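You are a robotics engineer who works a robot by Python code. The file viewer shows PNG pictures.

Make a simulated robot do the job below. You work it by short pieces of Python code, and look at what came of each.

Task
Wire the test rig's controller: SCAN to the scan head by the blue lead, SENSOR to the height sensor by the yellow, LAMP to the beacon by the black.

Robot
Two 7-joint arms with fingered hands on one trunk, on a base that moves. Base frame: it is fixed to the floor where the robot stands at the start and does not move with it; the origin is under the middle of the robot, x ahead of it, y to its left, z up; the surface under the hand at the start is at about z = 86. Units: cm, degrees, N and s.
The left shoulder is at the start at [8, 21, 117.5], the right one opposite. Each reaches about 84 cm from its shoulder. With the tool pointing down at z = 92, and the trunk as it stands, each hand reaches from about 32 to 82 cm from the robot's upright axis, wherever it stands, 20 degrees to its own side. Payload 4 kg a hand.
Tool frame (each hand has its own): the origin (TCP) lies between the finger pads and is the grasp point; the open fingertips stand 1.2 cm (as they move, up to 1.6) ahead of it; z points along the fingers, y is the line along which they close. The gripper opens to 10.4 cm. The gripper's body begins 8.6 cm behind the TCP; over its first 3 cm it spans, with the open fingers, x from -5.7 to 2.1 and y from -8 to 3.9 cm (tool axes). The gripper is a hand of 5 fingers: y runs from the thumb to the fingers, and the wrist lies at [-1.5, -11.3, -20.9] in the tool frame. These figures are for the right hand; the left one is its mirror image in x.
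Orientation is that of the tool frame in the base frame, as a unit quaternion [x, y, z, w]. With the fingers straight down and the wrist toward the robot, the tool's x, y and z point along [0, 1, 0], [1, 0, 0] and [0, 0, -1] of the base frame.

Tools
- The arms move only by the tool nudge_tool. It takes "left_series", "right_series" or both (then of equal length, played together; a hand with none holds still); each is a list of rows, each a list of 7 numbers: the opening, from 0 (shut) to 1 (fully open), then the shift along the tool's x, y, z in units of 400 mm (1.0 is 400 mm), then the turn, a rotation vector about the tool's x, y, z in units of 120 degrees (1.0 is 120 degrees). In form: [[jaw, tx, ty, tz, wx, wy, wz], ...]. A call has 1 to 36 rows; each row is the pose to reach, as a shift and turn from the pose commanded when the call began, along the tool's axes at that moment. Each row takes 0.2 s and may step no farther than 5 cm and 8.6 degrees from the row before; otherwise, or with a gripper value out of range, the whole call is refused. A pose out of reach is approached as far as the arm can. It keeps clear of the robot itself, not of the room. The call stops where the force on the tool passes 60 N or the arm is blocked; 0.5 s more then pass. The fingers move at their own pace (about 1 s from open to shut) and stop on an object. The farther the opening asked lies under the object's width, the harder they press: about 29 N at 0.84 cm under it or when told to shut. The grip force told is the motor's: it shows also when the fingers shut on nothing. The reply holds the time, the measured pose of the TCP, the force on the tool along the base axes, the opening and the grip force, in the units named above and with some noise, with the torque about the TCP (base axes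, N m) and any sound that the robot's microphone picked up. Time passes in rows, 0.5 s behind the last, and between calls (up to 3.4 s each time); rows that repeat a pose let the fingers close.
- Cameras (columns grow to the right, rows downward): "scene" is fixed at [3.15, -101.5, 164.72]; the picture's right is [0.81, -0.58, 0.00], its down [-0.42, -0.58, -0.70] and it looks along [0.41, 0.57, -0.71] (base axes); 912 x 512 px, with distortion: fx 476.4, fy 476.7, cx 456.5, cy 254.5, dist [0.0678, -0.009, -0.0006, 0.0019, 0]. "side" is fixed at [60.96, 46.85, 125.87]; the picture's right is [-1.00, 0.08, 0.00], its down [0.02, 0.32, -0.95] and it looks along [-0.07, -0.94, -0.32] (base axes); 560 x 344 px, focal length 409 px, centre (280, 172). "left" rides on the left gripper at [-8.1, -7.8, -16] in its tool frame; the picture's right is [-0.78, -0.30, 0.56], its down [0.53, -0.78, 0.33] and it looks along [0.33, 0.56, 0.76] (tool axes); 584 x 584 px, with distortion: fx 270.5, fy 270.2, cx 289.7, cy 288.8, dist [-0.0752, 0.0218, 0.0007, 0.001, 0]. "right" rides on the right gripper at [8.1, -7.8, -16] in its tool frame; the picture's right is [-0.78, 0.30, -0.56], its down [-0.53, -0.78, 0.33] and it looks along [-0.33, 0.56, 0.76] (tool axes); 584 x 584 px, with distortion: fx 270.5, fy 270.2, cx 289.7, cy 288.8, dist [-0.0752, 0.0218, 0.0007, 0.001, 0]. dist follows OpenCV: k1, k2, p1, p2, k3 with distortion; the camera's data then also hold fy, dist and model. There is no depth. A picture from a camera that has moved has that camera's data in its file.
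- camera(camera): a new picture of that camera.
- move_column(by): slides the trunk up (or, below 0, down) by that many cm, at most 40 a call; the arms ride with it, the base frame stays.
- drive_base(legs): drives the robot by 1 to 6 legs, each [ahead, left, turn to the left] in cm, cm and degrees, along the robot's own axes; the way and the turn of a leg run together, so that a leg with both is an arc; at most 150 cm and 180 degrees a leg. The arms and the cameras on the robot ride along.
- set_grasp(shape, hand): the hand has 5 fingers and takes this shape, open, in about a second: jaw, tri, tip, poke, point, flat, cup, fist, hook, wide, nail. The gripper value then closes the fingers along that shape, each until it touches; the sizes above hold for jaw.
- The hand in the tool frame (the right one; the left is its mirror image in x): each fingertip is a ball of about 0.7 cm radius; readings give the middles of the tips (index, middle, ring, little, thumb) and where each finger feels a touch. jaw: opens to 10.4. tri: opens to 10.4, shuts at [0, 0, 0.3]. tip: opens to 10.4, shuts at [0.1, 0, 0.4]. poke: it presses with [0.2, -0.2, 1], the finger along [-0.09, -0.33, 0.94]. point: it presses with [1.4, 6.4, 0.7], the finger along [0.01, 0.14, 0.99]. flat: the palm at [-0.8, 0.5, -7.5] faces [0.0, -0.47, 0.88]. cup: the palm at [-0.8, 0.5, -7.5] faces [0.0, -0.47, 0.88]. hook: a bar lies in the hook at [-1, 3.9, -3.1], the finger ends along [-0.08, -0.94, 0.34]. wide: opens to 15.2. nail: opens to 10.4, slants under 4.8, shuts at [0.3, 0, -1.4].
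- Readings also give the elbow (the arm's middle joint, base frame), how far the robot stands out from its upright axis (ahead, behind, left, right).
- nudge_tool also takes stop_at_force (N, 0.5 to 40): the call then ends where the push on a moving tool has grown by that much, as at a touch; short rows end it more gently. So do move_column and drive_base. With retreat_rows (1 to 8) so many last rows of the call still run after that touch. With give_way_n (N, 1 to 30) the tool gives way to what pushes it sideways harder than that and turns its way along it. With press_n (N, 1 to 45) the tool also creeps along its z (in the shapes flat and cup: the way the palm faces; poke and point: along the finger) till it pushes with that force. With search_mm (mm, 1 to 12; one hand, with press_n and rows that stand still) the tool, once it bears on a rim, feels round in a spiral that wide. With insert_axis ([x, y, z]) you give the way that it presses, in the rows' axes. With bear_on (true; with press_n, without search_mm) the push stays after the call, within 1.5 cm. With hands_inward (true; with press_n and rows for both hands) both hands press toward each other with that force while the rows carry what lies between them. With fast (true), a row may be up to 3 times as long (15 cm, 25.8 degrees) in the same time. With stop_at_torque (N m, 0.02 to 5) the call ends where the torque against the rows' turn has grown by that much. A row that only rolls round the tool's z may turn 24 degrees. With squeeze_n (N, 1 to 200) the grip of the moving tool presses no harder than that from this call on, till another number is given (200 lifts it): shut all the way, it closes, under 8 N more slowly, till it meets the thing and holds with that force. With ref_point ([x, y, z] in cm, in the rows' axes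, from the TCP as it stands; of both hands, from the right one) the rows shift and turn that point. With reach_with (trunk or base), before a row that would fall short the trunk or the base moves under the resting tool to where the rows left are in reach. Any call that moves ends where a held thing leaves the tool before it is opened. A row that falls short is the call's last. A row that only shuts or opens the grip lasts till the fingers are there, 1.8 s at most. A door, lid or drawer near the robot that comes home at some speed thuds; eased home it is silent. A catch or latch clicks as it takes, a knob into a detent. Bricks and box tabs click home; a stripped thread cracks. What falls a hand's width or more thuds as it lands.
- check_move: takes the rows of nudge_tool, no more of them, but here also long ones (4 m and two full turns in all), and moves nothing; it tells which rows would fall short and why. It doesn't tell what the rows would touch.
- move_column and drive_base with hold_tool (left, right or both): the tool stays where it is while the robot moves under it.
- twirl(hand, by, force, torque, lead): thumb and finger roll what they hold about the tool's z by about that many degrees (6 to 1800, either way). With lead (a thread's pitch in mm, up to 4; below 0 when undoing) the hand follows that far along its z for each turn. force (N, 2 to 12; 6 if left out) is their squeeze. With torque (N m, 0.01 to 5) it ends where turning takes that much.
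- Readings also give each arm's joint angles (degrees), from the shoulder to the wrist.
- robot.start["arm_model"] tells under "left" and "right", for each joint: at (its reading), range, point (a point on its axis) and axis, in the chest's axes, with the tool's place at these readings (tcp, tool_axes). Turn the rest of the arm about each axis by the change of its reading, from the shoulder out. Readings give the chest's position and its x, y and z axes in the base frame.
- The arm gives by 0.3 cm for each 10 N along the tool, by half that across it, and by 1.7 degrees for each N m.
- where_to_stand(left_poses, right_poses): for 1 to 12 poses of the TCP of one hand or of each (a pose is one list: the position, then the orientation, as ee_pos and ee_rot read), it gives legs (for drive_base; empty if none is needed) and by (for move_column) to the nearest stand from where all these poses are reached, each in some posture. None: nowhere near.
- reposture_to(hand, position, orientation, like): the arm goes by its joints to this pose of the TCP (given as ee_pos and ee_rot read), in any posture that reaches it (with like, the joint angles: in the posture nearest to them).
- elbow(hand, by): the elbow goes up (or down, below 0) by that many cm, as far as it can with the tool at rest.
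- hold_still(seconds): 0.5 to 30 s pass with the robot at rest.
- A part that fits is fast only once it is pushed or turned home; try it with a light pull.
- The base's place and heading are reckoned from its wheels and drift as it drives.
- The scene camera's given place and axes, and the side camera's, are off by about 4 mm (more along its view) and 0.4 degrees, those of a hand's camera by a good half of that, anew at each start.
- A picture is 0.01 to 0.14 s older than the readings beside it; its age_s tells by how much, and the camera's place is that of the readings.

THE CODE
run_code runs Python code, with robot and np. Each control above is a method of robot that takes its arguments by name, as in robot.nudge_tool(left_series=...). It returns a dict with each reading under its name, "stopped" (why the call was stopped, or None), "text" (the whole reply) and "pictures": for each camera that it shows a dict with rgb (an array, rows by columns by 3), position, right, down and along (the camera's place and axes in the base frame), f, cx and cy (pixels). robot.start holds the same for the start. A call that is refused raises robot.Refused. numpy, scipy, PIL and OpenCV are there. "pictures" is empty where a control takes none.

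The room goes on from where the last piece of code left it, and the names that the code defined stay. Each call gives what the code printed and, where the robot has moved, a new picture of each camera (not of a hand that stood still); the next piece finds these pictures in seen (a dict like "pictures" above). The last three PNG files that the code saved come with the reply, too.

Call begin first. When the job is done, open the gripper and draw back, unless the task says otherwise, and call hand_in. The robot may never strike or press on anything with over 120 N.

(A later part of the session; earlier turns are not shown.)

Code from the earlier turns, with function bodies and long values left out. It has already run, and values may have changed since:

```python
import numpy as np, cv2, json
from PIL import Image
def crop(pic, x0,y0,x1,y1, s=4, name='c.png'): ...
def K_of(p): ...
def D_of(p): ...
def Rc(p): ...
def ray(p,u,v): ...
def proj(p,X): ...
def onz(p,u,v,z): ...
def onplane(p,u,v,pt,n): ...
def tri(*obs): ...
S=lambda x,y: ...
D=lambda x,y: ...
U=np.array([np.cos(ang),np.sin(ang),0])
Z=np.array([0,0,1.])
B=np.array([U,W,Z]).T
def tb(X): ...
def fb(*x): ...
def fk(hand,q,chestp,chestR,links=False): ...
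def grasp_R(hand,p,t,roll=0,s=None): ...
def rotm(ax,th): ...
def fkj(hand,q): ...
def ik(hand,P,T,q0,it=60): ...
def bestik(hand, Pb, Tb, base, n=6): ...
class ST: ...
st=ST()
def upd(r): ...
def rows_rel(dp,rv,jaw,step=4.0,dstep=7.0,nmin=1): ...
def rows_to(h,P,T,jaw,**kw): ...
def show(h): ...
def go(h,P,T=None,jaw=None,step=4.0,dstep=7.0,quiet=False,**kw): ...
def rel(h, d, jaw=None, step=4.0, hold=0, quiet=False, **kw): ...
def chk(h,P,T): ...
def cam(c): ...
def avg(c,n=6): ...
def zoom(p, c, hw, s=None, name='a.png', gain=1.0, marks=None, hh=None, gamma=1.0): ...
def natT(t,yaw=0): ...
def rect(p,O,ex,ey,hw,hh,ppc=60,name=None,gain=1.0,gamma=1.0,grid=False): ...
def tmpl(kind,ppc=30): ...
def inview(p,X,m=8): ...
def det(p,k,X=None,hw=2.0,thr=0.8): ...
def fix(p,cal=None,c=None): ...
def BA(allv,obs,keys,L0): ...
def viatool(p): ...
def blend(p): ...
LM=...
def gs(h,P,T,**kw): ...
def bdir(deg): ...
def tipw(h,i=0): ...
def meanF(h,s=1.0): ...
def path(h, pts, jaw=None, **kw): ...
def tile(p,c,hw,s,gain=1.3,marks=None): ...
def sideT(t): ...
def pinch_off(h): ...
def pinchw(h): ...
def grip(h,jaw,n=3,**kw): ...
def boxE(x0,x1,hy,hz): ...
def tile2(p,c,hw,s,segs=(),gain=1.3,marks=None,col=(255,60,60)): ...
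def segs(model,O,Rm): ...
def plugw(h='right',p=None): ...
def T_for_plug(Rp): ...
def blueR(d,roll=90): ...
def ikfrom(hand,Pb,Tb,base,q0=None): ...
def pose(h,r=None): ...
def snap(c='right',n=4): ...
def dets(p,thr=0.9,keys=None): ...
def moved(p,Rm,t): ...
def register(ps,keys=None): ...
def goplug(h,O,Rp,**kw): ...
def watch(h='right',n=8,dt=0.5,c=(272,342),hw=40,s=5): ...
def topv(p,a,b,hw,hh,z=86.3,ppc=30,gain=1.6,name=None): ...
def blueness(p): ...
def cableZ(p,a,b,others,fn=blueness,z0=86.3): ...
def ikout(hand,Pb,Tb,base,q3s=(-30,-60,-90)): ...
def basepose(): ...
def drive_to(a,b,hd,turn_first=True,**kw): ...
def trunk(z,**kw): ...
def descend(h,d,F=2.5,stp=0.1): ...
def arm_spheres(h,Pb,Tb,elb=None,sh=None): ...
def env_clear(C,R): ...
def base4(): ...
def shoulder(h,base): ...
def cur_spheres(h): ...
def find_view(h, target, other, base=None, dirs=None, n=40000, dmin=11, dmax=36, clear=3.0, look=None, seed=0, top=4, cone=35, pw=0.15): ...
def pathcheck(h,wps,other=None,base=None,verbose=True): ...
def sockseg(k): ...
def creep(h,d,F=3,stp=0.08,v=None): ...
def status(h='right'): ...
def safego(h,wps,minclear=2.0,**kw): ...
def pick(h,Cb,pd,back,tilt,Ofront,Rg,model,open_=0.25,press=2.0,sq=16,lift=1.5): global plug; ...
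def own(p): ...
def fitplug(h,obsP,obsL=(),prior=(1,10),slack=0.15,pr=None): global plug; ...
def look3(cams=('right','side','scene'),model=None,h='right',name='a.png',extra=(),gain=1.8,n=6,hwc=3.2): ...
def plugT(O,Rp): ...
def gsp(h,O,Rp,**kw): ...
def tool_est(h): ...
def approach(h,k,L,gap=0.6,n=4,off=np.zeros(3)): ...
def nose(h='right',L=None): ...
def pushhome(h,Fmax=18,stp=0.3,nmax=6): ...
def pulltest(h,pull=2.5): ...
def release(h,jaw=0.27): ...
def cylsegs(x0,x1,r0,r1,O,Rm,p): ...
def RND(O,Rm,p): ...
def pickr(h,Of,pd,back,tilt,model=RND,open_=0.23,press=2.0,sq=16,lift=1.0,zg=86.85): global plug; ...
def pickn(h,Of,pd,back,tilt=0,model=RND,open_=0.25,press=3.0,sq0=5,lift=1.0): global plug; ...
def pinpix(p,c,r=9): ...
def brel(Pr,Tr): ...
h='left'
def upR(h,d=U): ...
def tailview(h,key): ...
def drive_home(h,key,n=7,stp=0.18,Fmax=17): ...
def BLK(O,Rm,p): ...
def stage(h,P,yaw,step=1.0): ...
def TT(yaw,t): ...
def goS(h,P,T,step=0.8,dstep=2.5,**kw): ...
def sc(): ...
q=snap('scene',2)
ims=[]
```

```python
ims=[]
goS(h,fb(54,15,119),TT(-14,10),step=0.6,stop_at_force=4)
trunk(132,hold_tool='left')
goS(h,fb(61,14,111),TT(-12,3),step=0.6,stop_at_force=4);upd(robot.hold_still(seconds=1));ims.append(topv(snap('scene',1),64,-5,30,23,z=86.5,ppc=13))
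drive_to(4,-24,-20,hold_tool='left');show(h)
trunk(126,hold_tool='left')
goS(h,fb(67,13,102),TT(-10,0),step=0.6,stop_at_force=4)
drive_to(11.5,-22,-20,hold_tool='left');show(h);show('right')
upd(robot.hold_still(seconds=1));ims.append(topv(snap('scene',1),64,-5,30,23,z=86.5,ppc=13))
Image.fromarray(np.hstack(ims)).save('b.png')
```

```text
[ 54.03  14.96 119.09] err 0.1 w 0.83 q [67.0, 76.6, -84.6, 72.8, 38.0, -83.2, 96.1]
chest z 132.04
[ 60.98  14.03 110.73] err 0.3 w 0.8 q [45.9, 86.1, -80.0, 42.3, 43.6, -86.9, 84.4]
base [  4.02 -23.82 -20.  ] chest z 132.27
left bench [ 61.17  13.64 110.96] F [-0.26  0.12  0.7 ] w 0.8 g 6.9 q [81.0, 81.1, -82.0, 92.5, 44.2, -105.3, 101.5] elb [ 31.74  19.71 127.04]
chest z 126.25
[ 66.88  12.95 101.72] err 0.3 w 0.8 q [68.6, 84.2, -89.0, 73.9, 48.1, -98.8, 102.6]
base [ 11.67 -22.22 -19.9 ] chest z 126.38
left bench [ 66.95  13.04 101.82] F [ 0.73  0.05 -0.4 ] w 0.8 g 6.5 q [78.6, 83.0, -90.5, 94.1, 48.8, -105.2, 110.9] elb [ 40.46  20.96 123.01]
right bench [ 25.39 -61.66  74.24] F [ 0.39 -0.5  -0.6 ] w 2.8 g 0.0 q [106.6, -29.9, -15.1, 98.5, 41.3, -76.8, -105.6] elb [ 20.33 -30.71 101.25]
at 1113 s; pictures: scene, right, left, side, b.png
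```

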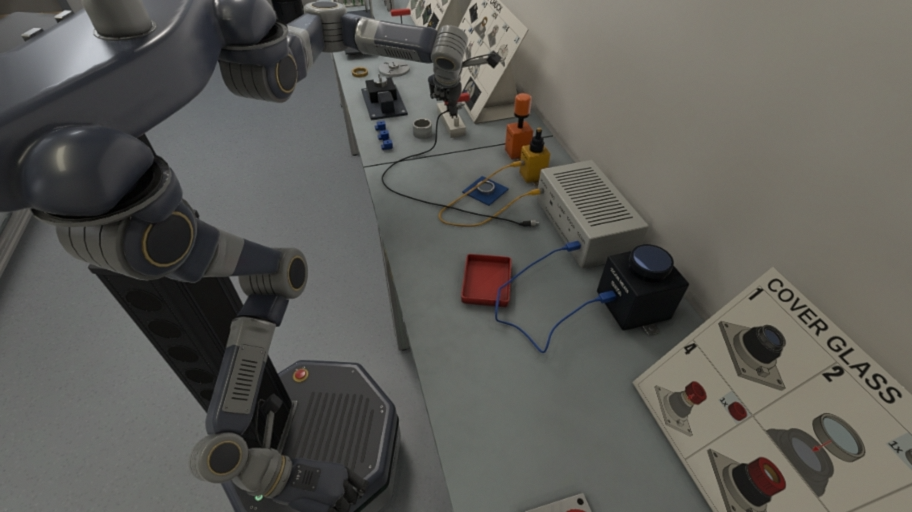

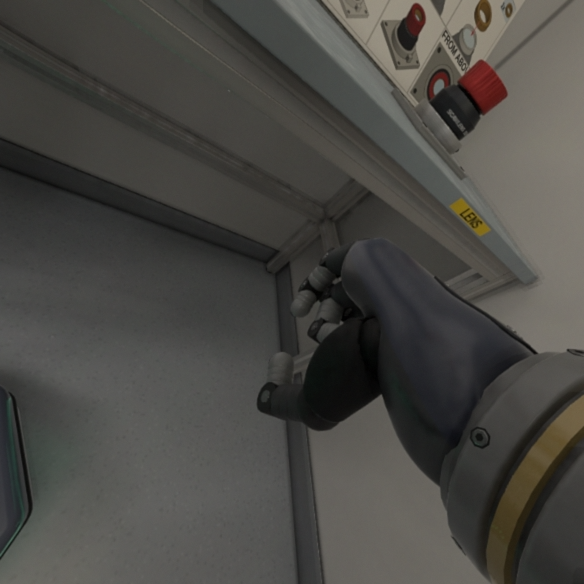

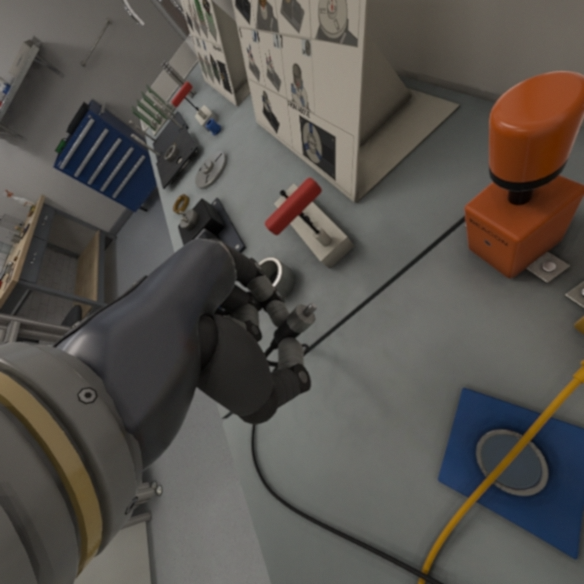

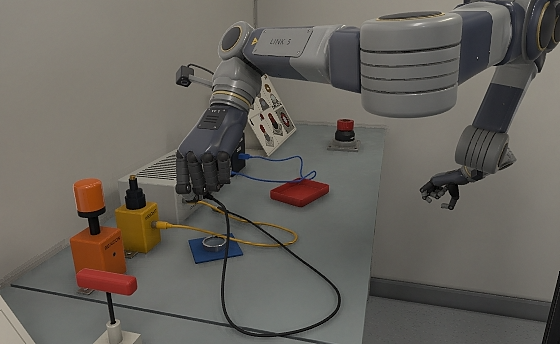

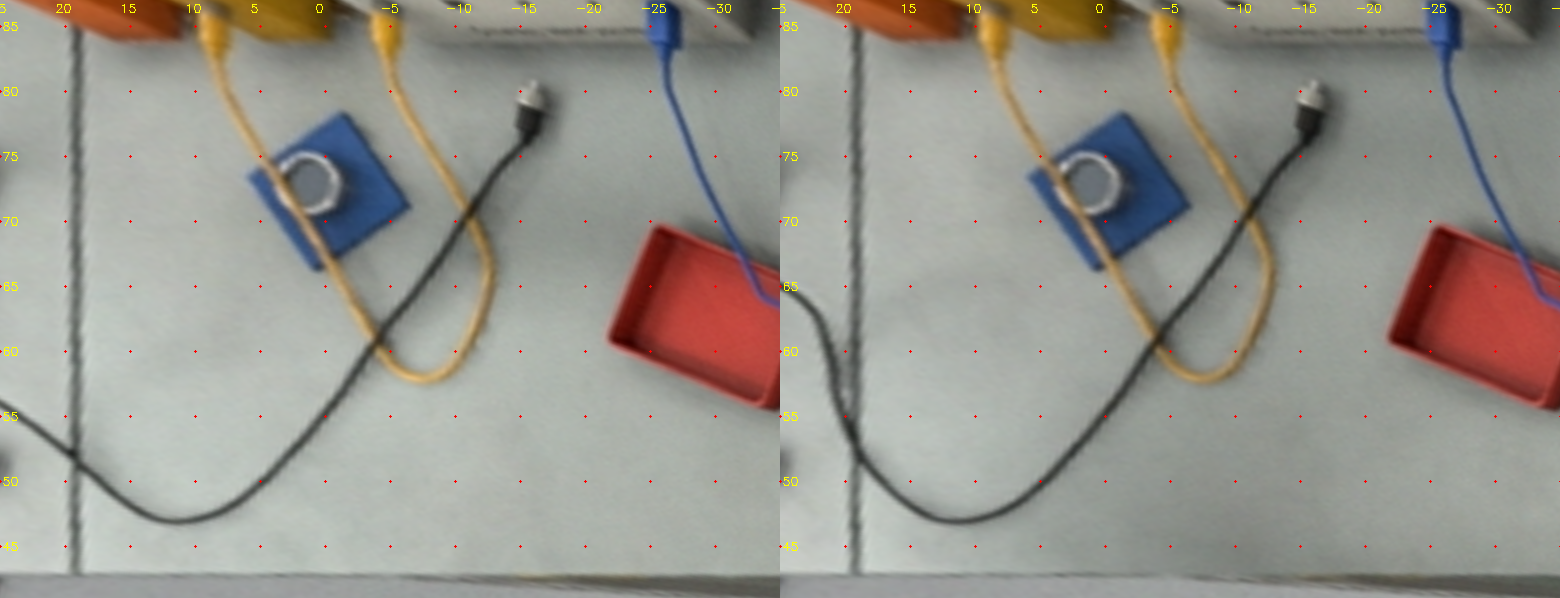

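```python
pa=gs(h,fb(67,10,97),TT(-14,0),step=1.0);register([pa],keys=['BEACON'])
pb=gs(h,fb(70,12,93),TT(-6,0),step=1.0);register([pb],keys=['BEACON'])
go(h,fb(73,14,88),TT(0,0),step=0.6,quiet=True)
descend(h,3.0,F=2.5,stp=0.12);Tp=pose(h)[1];dn=(Tp.T@-Z).tolist()
grip(h,0,n=8,press_n=3,insert_axis=dn);show(h);p0=own(snap(h))
Image.fromarray(tile2(p0,np.array([292.,330.]),45,8,BLK(*plugw(h),p0),gain=2.0)).save('b.png')
```

```text
left bench [67.03  9.82 96.98] F [-0.9  -0.74 -0.4 ] w 0.8 g 6.7 q [76.3, 78.1, -95.9, 95.5, 44.3, -101.3, 114.5] elb [ 41.07  20.22 120.41]
reg [ 0.15  0.64 -0.    0.  ] rms 1.4864386378549086e-12 [['BEACON']]
left bench [69.85 12.06 92.96] F [-0.06 -0.44  0.6 ] w 0.8 g 7.3 q [70.4, 73.8, -96.4, 81.7, 41.9, -99.2, 117.1] elb [ 43.37  17.86 117.74]
reg [ 0.07  0.04 -0.   -0.  ] rms 3.9903976065992114e-10 [['BEACON']]
STOPPED: stopped in row 25 (left hand): the force on the tool changed by as much as was asked; the commanded pose now lies on the row's line, as far along as the tool got
w 0.87 g 7.3 tips [-0.34, 0.98, -1.42] [0.77, -0.32, -5.86] [-0.25, -1.43, -1.49] touch [[-0.25, 0.51, -1.38], None, None, None, [-0.3, -0.79, -1.53]] F [ 0.11 -0.47  2.24]
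left bench [73.12 14.15 85.22] F [-0.56 -0.52  2.5 ] w 0.87 g 7.3 q [62.7, 66.8, -97.8, 60.7, 38.8, -88.5, 118.6] elb [ 45.57  14.65 114.97]
at 1128 s; pictures: scene, left, side, b.png
```

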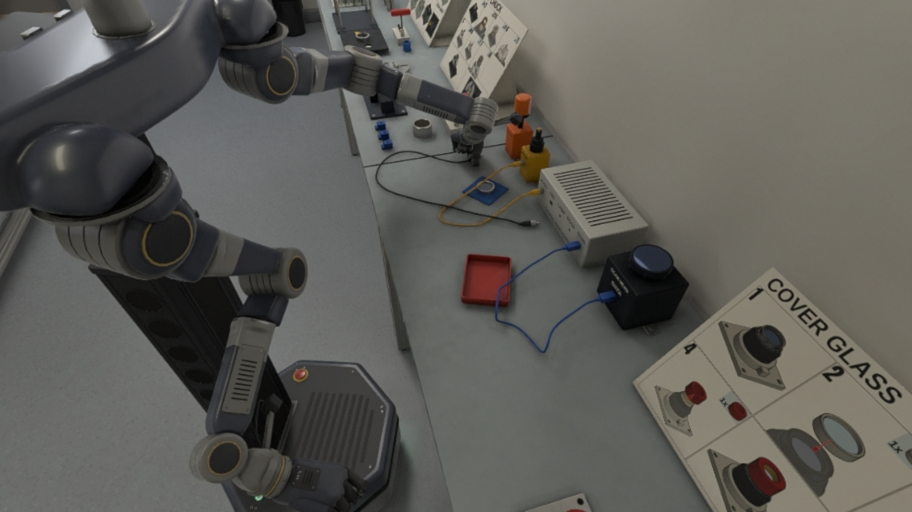

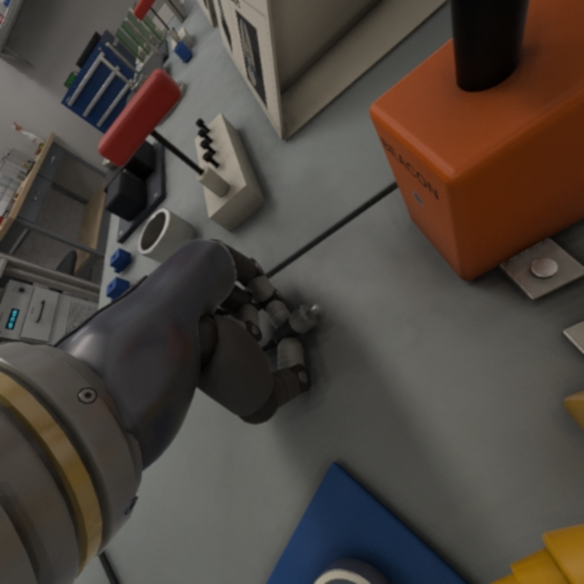

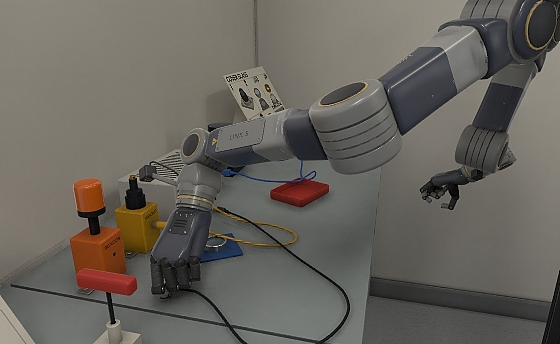

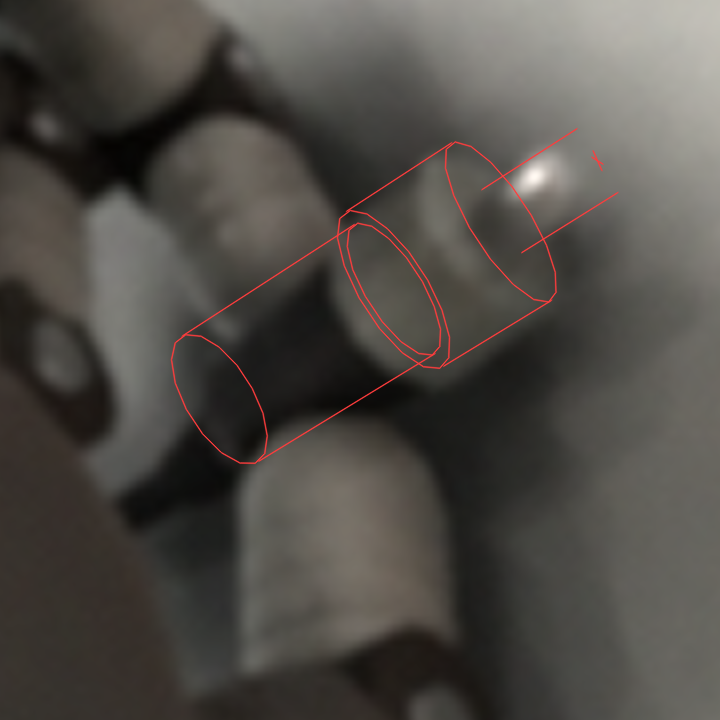

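```python
grip(h,0.2,n=6,press_n=2,insert_axis=dn);upd(robot.hold_still(seconds=1.5));show(h)
p=snap(h,6);topv(p,74,14,4,4,z=86.78,ppc=90,name='b.png',gain=2.2);print(st.r['left_fingertips'],st.r.get('left_touch'))
```

```text
w 2.07 g 0.1 tips [-0.34, 1.65, -1.4] [0.88, -0.4, -4.61] [-0.32, -1.8, -1.5] touch [[-0.54, 1.42, -0.66], None, None, None, None] F [-0.02 -0.21  1.45]
left bench [73.3  14.05 85.27] F [-0.18 -0.38  3.1 ] w 2.02 g 0.1 q [62.6, 66.7, -97.9, 60.7, 38.6, -88.4, 118.8] elb [ 45.41  14.49 114.53]
[[-0.14, 1.84, -1.47], [0.88, -0.4, -4.61], [2.52, -0.69, -5.43], [3.65, -0.78, -6.13], [-0.32, -1.8, -1.5]] [[-0.57, 1.36, -0.67], None, None, None, None]
at 1132 s; pictures: scene, left, side, b.png
```

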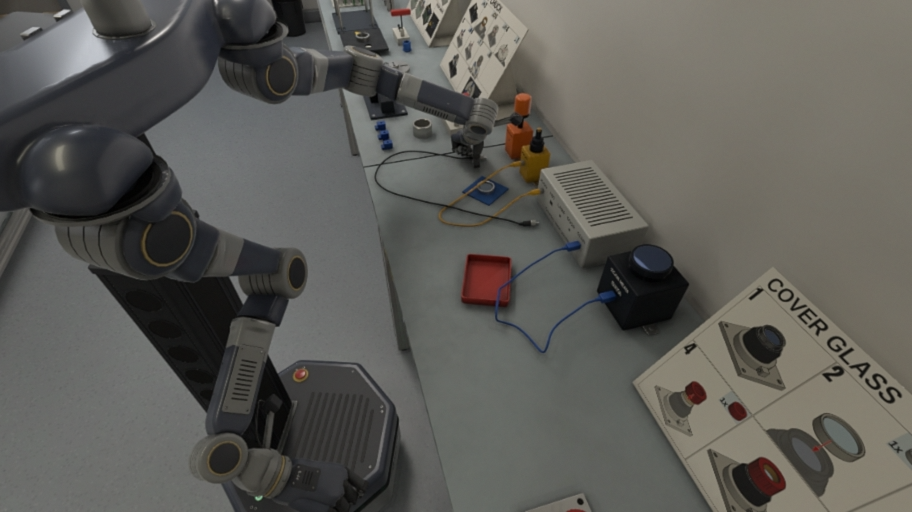

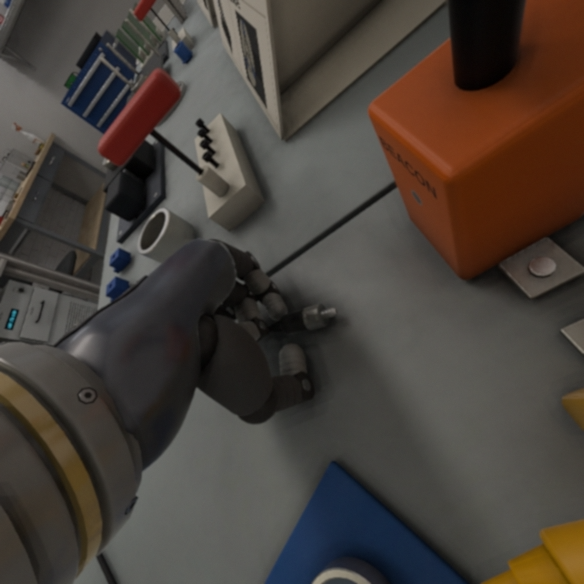

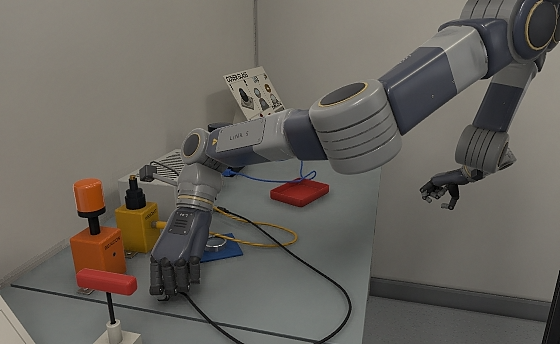

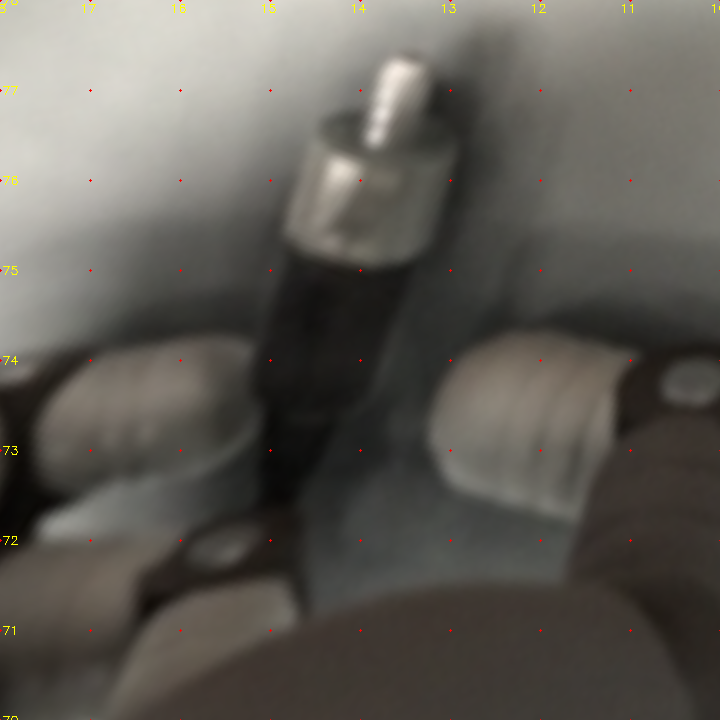

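```python
pd=bdir(-11);K1=fb(76.45,13.78,86.78);Tp=grasp_R(h,pd,0);G=K1-pd*2.0;G[2]=86.8
rel(h,[0,0,0.35],step=0.15,quiet=True)
Pt=G-Tp@np.array([-0.28,0,-1.4]);Pt[2]=pose(h)[0][2]
go(h,Pt,Tp,step=0.2,dstep=2,quiet=True);upd(robot.hold_still(seconds=0.5));dn=(Tp.T@-Z).tolist()
grip(h,0.2,n=6,press_n=3,insert_axis=dn);show(h)
p=snap(h,6);topv(p,75,14,3.5,3.5,z=86.78,ppc=90,name='b.png',gain=2.2);print(st.r['left_fingertips'],st.r.get('left_touch'))
```

```text
w 2.09 g 0.0 tips [-0.32, 1.85, -1.44] [0.88, -0.4, -4.61] [-0.32, -1.8, -1.5] touch [[-0.59, 1.26, -0.75], None, None, None, None] F [-0.04  0.63  2.16]
left bench [74.09 14.1  85.23] F [-0.54  0.02  2.6 ] w 2.09 g 0.0 q [64.8, 67.1, -99.7, 63.3, 36.5, -83.1, 110.9] elb [ 44.96  15.2  114.88]
[[-0.32, 1.85, -1.44], [0.88, -0.4, -4.61], [2.52, -0.69, -5.43], [3.65, -0.78, -6.13], [-0.32, -1.8, -1.5]] [[-0.59, 1.26, -0.75], None, None, None, None]
at 1136 s; pictures: scene, left, side, b.png
```

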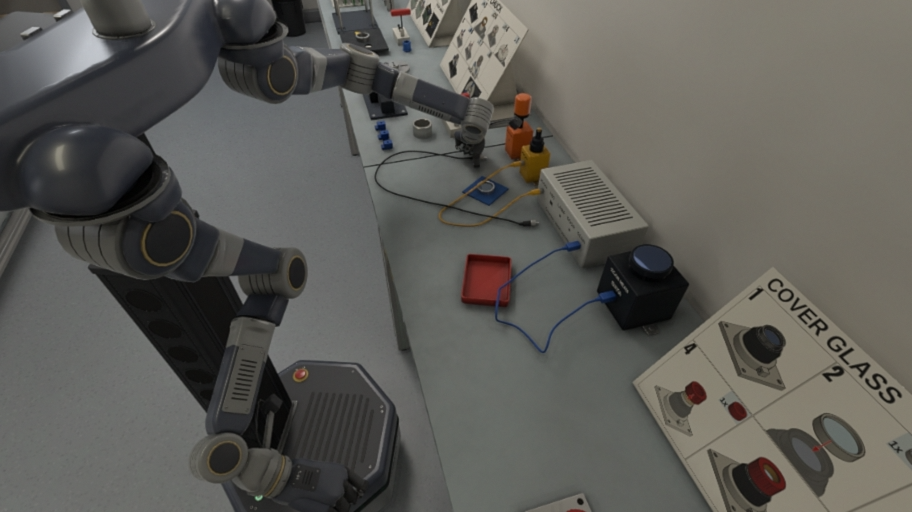

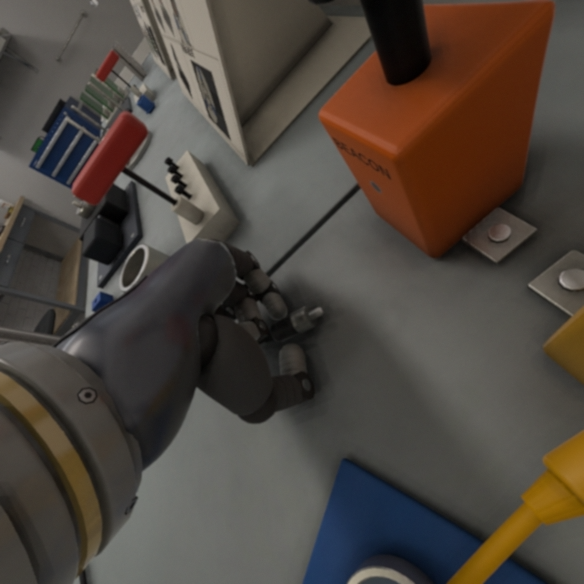

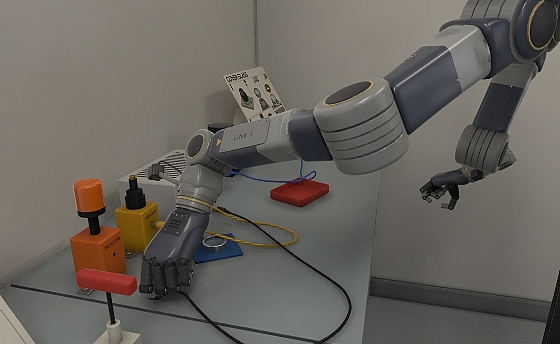

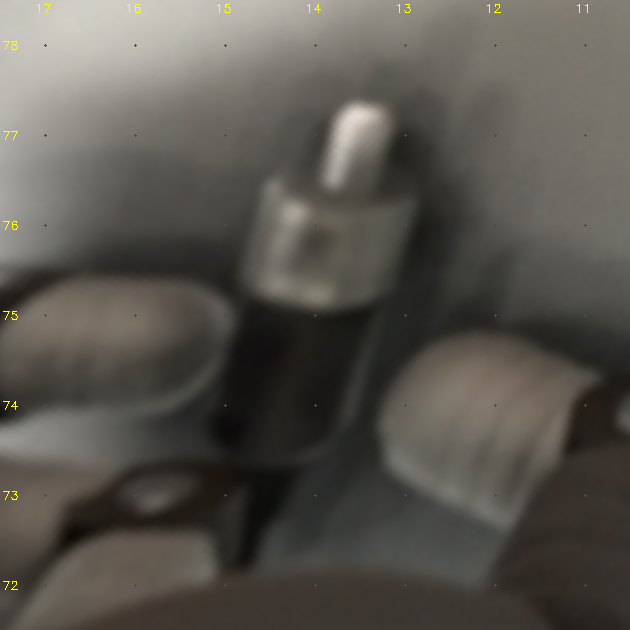

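```python
grip(h,0,n=8,press_n=3,insert_axis=dn,squeeze_n=5);show(h)
P_,T_=pose(h);plug=[T_.T@(fb(76.42,13.7,86.78)-P_),T_.T@blueR(bdir(-11),90)];print(plug[0])
rel(h,[0,0,1.0],step=0.3,quiet=True);grip(h,0,n=3,squeeze_n=7)
O0=fb(75,12,92.5);d_=bdir(8)
goplug(h,O0,upR(h,U),step=0.6,dstep=2.5,quiet=True)
Rm_=rotm(d_,np.radians(28))@upR(h,d_);print(pathcheck(h,[plugT(O0,Rm_)]))
ps=look3(('left','side','scene'),BLK,h='left',gain=1.8,n=8)
```

```text
w 1.17 g 4.9 tips [-0.33, 1.16, -1.47] [0.78, -0.33, -5.69] [-0.4, -1.32, -1.55] touch [[-0.36, 1.01, -1.25], None, None, None, [-0.47, -0.71, -1.55]] F [-0.13  0.84  2.69]
left bench [74.07 14.05 85.22] F [0.68 0.77 3.5 ] w 1.17 g 4.9 q [64.7, 67.0, -99.6, 63.3, 36.5, -83.1, 110.9] elb [ 44.96  15.2  114.88]
[-2.37  0.09 -1.56]
w 0.9 g 7.3 tips [-0.36, 1.1, -1.42] [0.86, -0.28, -5.84] [-0.27, -1.27, -1.52] touch [[-0.3, 0.56, -1.37], None, None, None, [-0.35, -0.83, -1.52]] F [-0.08 -0.52 -0.01]
to [73. 12. 91.] env 0.6 (9, 'hs2') arm 27.6 margin 5 err 0.00 q [  43.   70. -107.   50.   37. -110.  133.]
[[np.float64(0.5944500047420704), (9, 'hs2'), np.float64(27.561967412148462), np.float64(4.599466847887143), np.float64(4.625670161162819e-14)]]
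at 1143 s; pictures: scene, left, side, a.png
```

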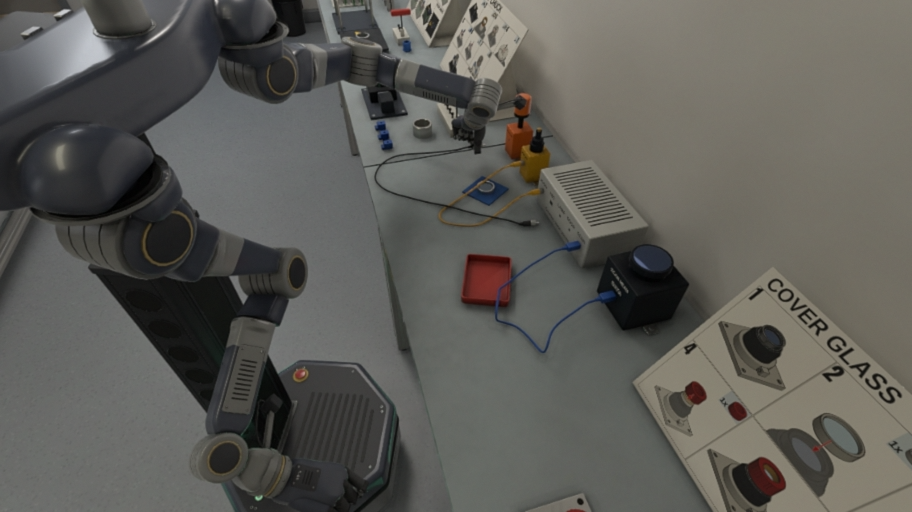

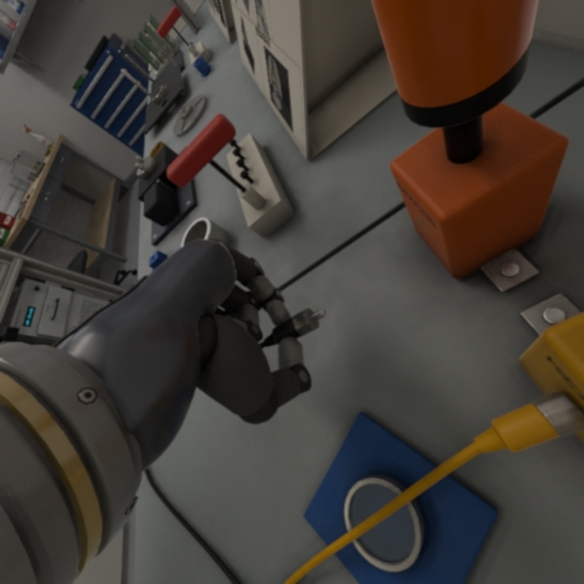

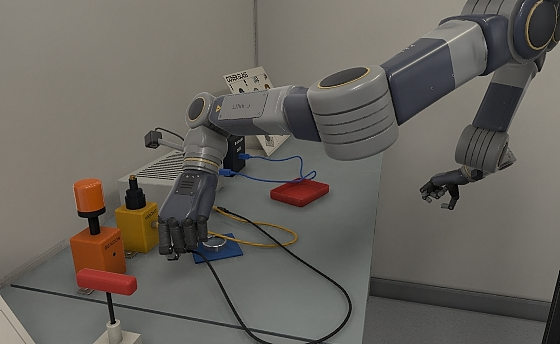

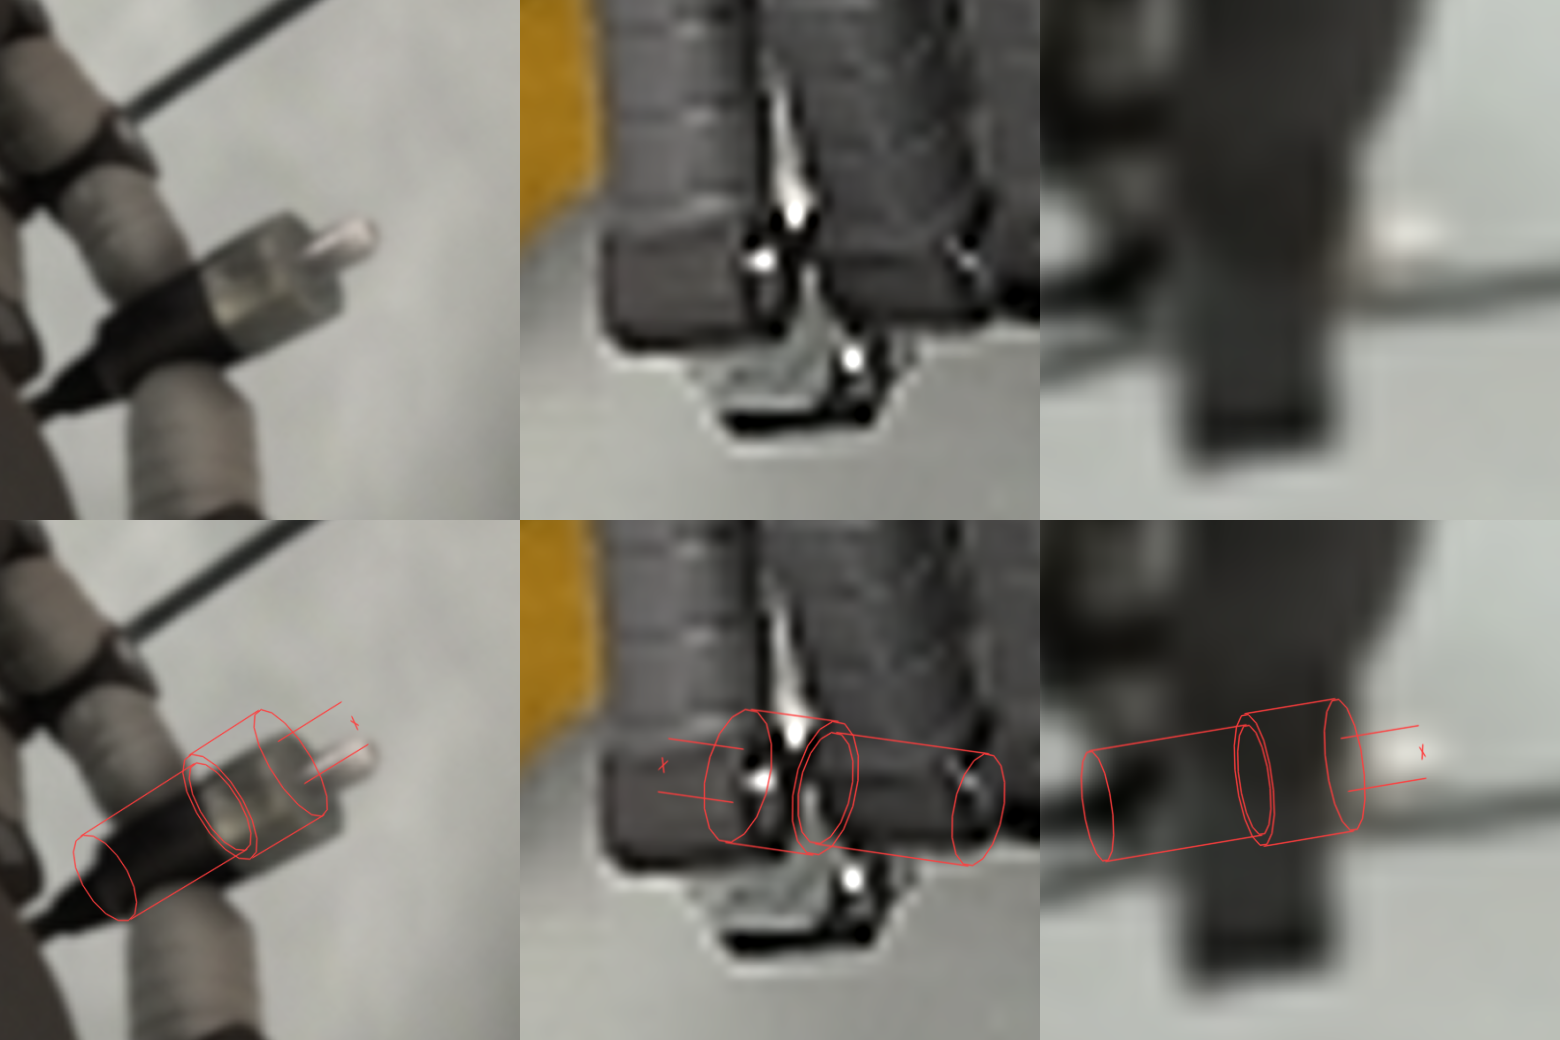

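```python
O0=fb(72.5,14.5,96);d_=bdir(8);Rm_=rotm(d_,np.radians(31))@upR(h,d_)
wp=[plugT(O0,upR(h,U)),plugT(O0,Rm_)];pathcheck(h,wp)
if safego(h,wp,step=0.8,dstep=3,minclear=1.8):
    upd(robot.hold_still(seconds=0.7));pr=own(snap(h,8));psd=snap('side',8)
    zr=zoom(pr,np.array([294.,330.]),38,11,'a.png',2.0)
    zs=zoom(psd,plugw(h)[0]-U*1.5,24,20,'b.png',1.6,hh=16)
```

```text
to [70. 14. 94.] env 4.7 (1, 'thandle') arm 29.5 margin 15 err 0.00 q [  70.   76.  -96.   77.   46. -100.  119.]
to [70. 15. 95.] env 3.3 (9, 'hs2') arm 29.1 margin 2 err 0.00 q [  49.   78. -116.   62.   45. -113.  137.]
left bench [70.16 14.81 94.49] F [ 0.23 -0.34  1.  ] w 0.82 g 6.9 q [51.2, 74.8, -110.6, 63.2, 37.7, -115.4, 134.2] elb [ 50.33  10.97 119.44]
a.png origin 256 292 scale 11
b.png origin 156 223 scale 20
at 1148 s; pictures: scene, left, side, a.png, b.png
```

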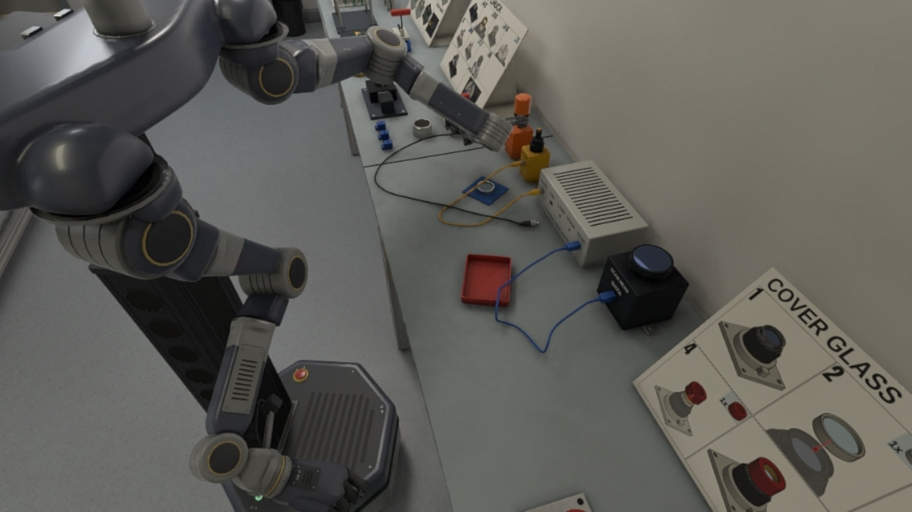

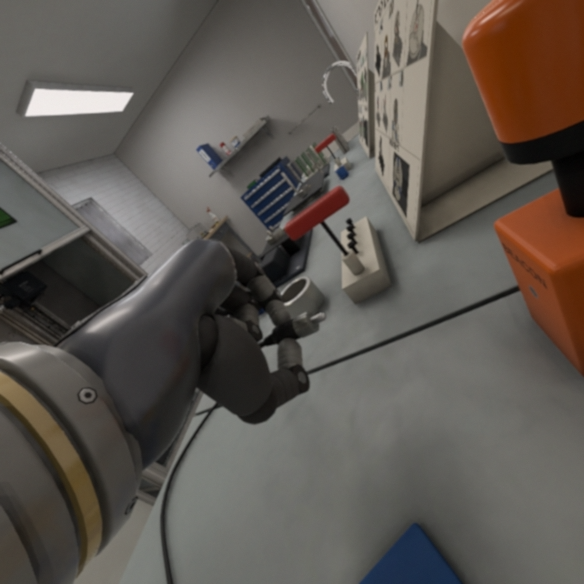

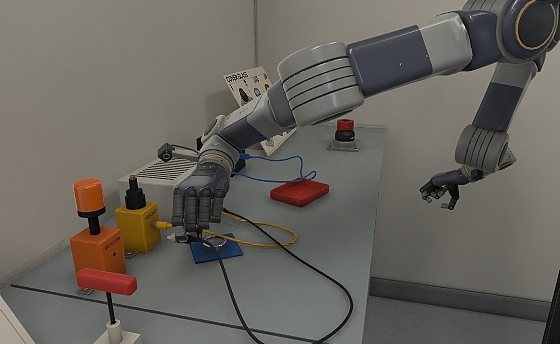

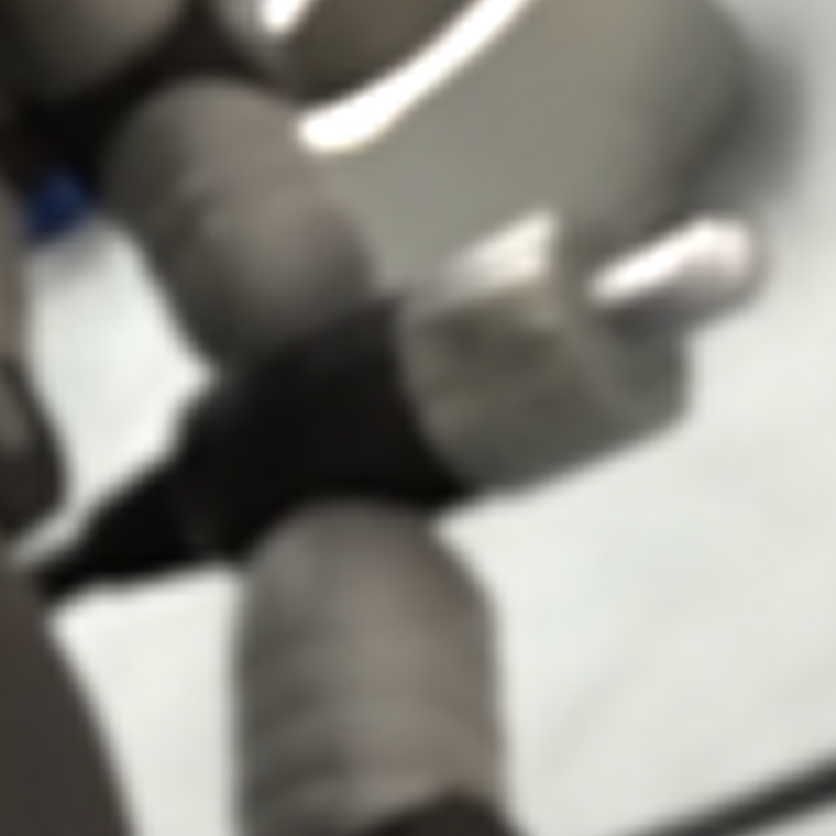

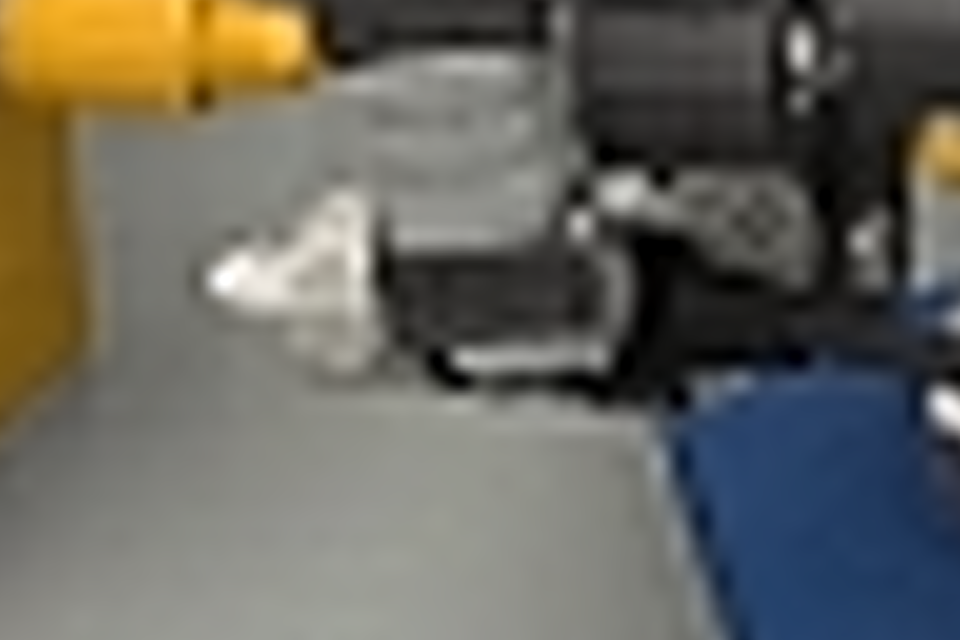

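```python
fitplug(h,[((0.95,0,0),zr(748,256)),((0,0,0),zr(625,310)),((0.95,0,0),zs(208,283))],[((0,0,0),(-4,0,0),zr(85,555)),((0,0,0),(-4,0,0),zr(207,492)),((0,0,0),(-4,0,0),zs(335,285)),((0,0,0),(-4,0,0),zs(660,315)),((0,0,0),(-4,0,0),zs(790,328))],prior=(0.5,8),slack=0.12)
Rl=upR(h);print(tb(plugT(LM['BEACON'],Rl)[1][:,2]),tb(plugT(LM['BEACON'],Rl)[1][:,0]))
pa=gsp(h,fb(71.5,12,93.5),upR(h,bdir(-8)));pb=gsp(h,LM['BEACON']-U*11+Z*0.5,Rl);pc=gsp(h,LM['BEACON']-U*9.5,Rl)
register([pa,pb,pc],keys=['BEACON'])
pd_=gsp(h,LM['BEACON']-U*8.5,Rl)
ps=look3(('left','side','scene'),BLK,h='left',gain=1.8,n=8)
Image.fromarray(np.hstack([tile2(p_,LM['BEACON'],25,10,sockseg('BEACON'),gain=1.6) for p_ in(pd_,ps[1])])).save('c.png')
for Pb in[tb(plugT(LM['BEACON'],Rl)[0])]:
    C_,R_=arm_spheres(h,np.array(Pb),B.T@plugT(LM['BEACON'],Rl)[1])
    print([(i,round(float(env_clear(C_[i:i+1],R_[i:i+1])[0]),1),env_clear(C_[i:i+1],R_[i:i+1])[1][1]) for i in range(1,11)])
```

```text
delta [-0.03 -0.55 -0.01 -0.03 -7.92  1.5  -0.04  0.01 -0.03] rms 0.41268606938040936 
 [-2.4  -0.46 -1.58] [-0.99 -0.14 -0.03] [ 0.03  0.01 -1.  ]
[-0.03 -0.   -1.  ] [-0.99 -0.14  0.03]
reg [0. 0. 0. 0.] rms 0.0 [[], [], []]
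[(1, 1.1, 'bc'), (2, 3.5, 'bc'), (3, 0.5, 'bc'), (4, 0.7, 'bc2'), (5, 0.6, 'bc2'), (6, 0.1, 'bc2'), (7, 1.5, 'bc2'), (8, 4.5, 'hs2'), (9, 3.1, 'bc2'), (10, 4.9, 'bc2')]
at 1155 s; pictures: scene, left, side, a.png, c.png
```

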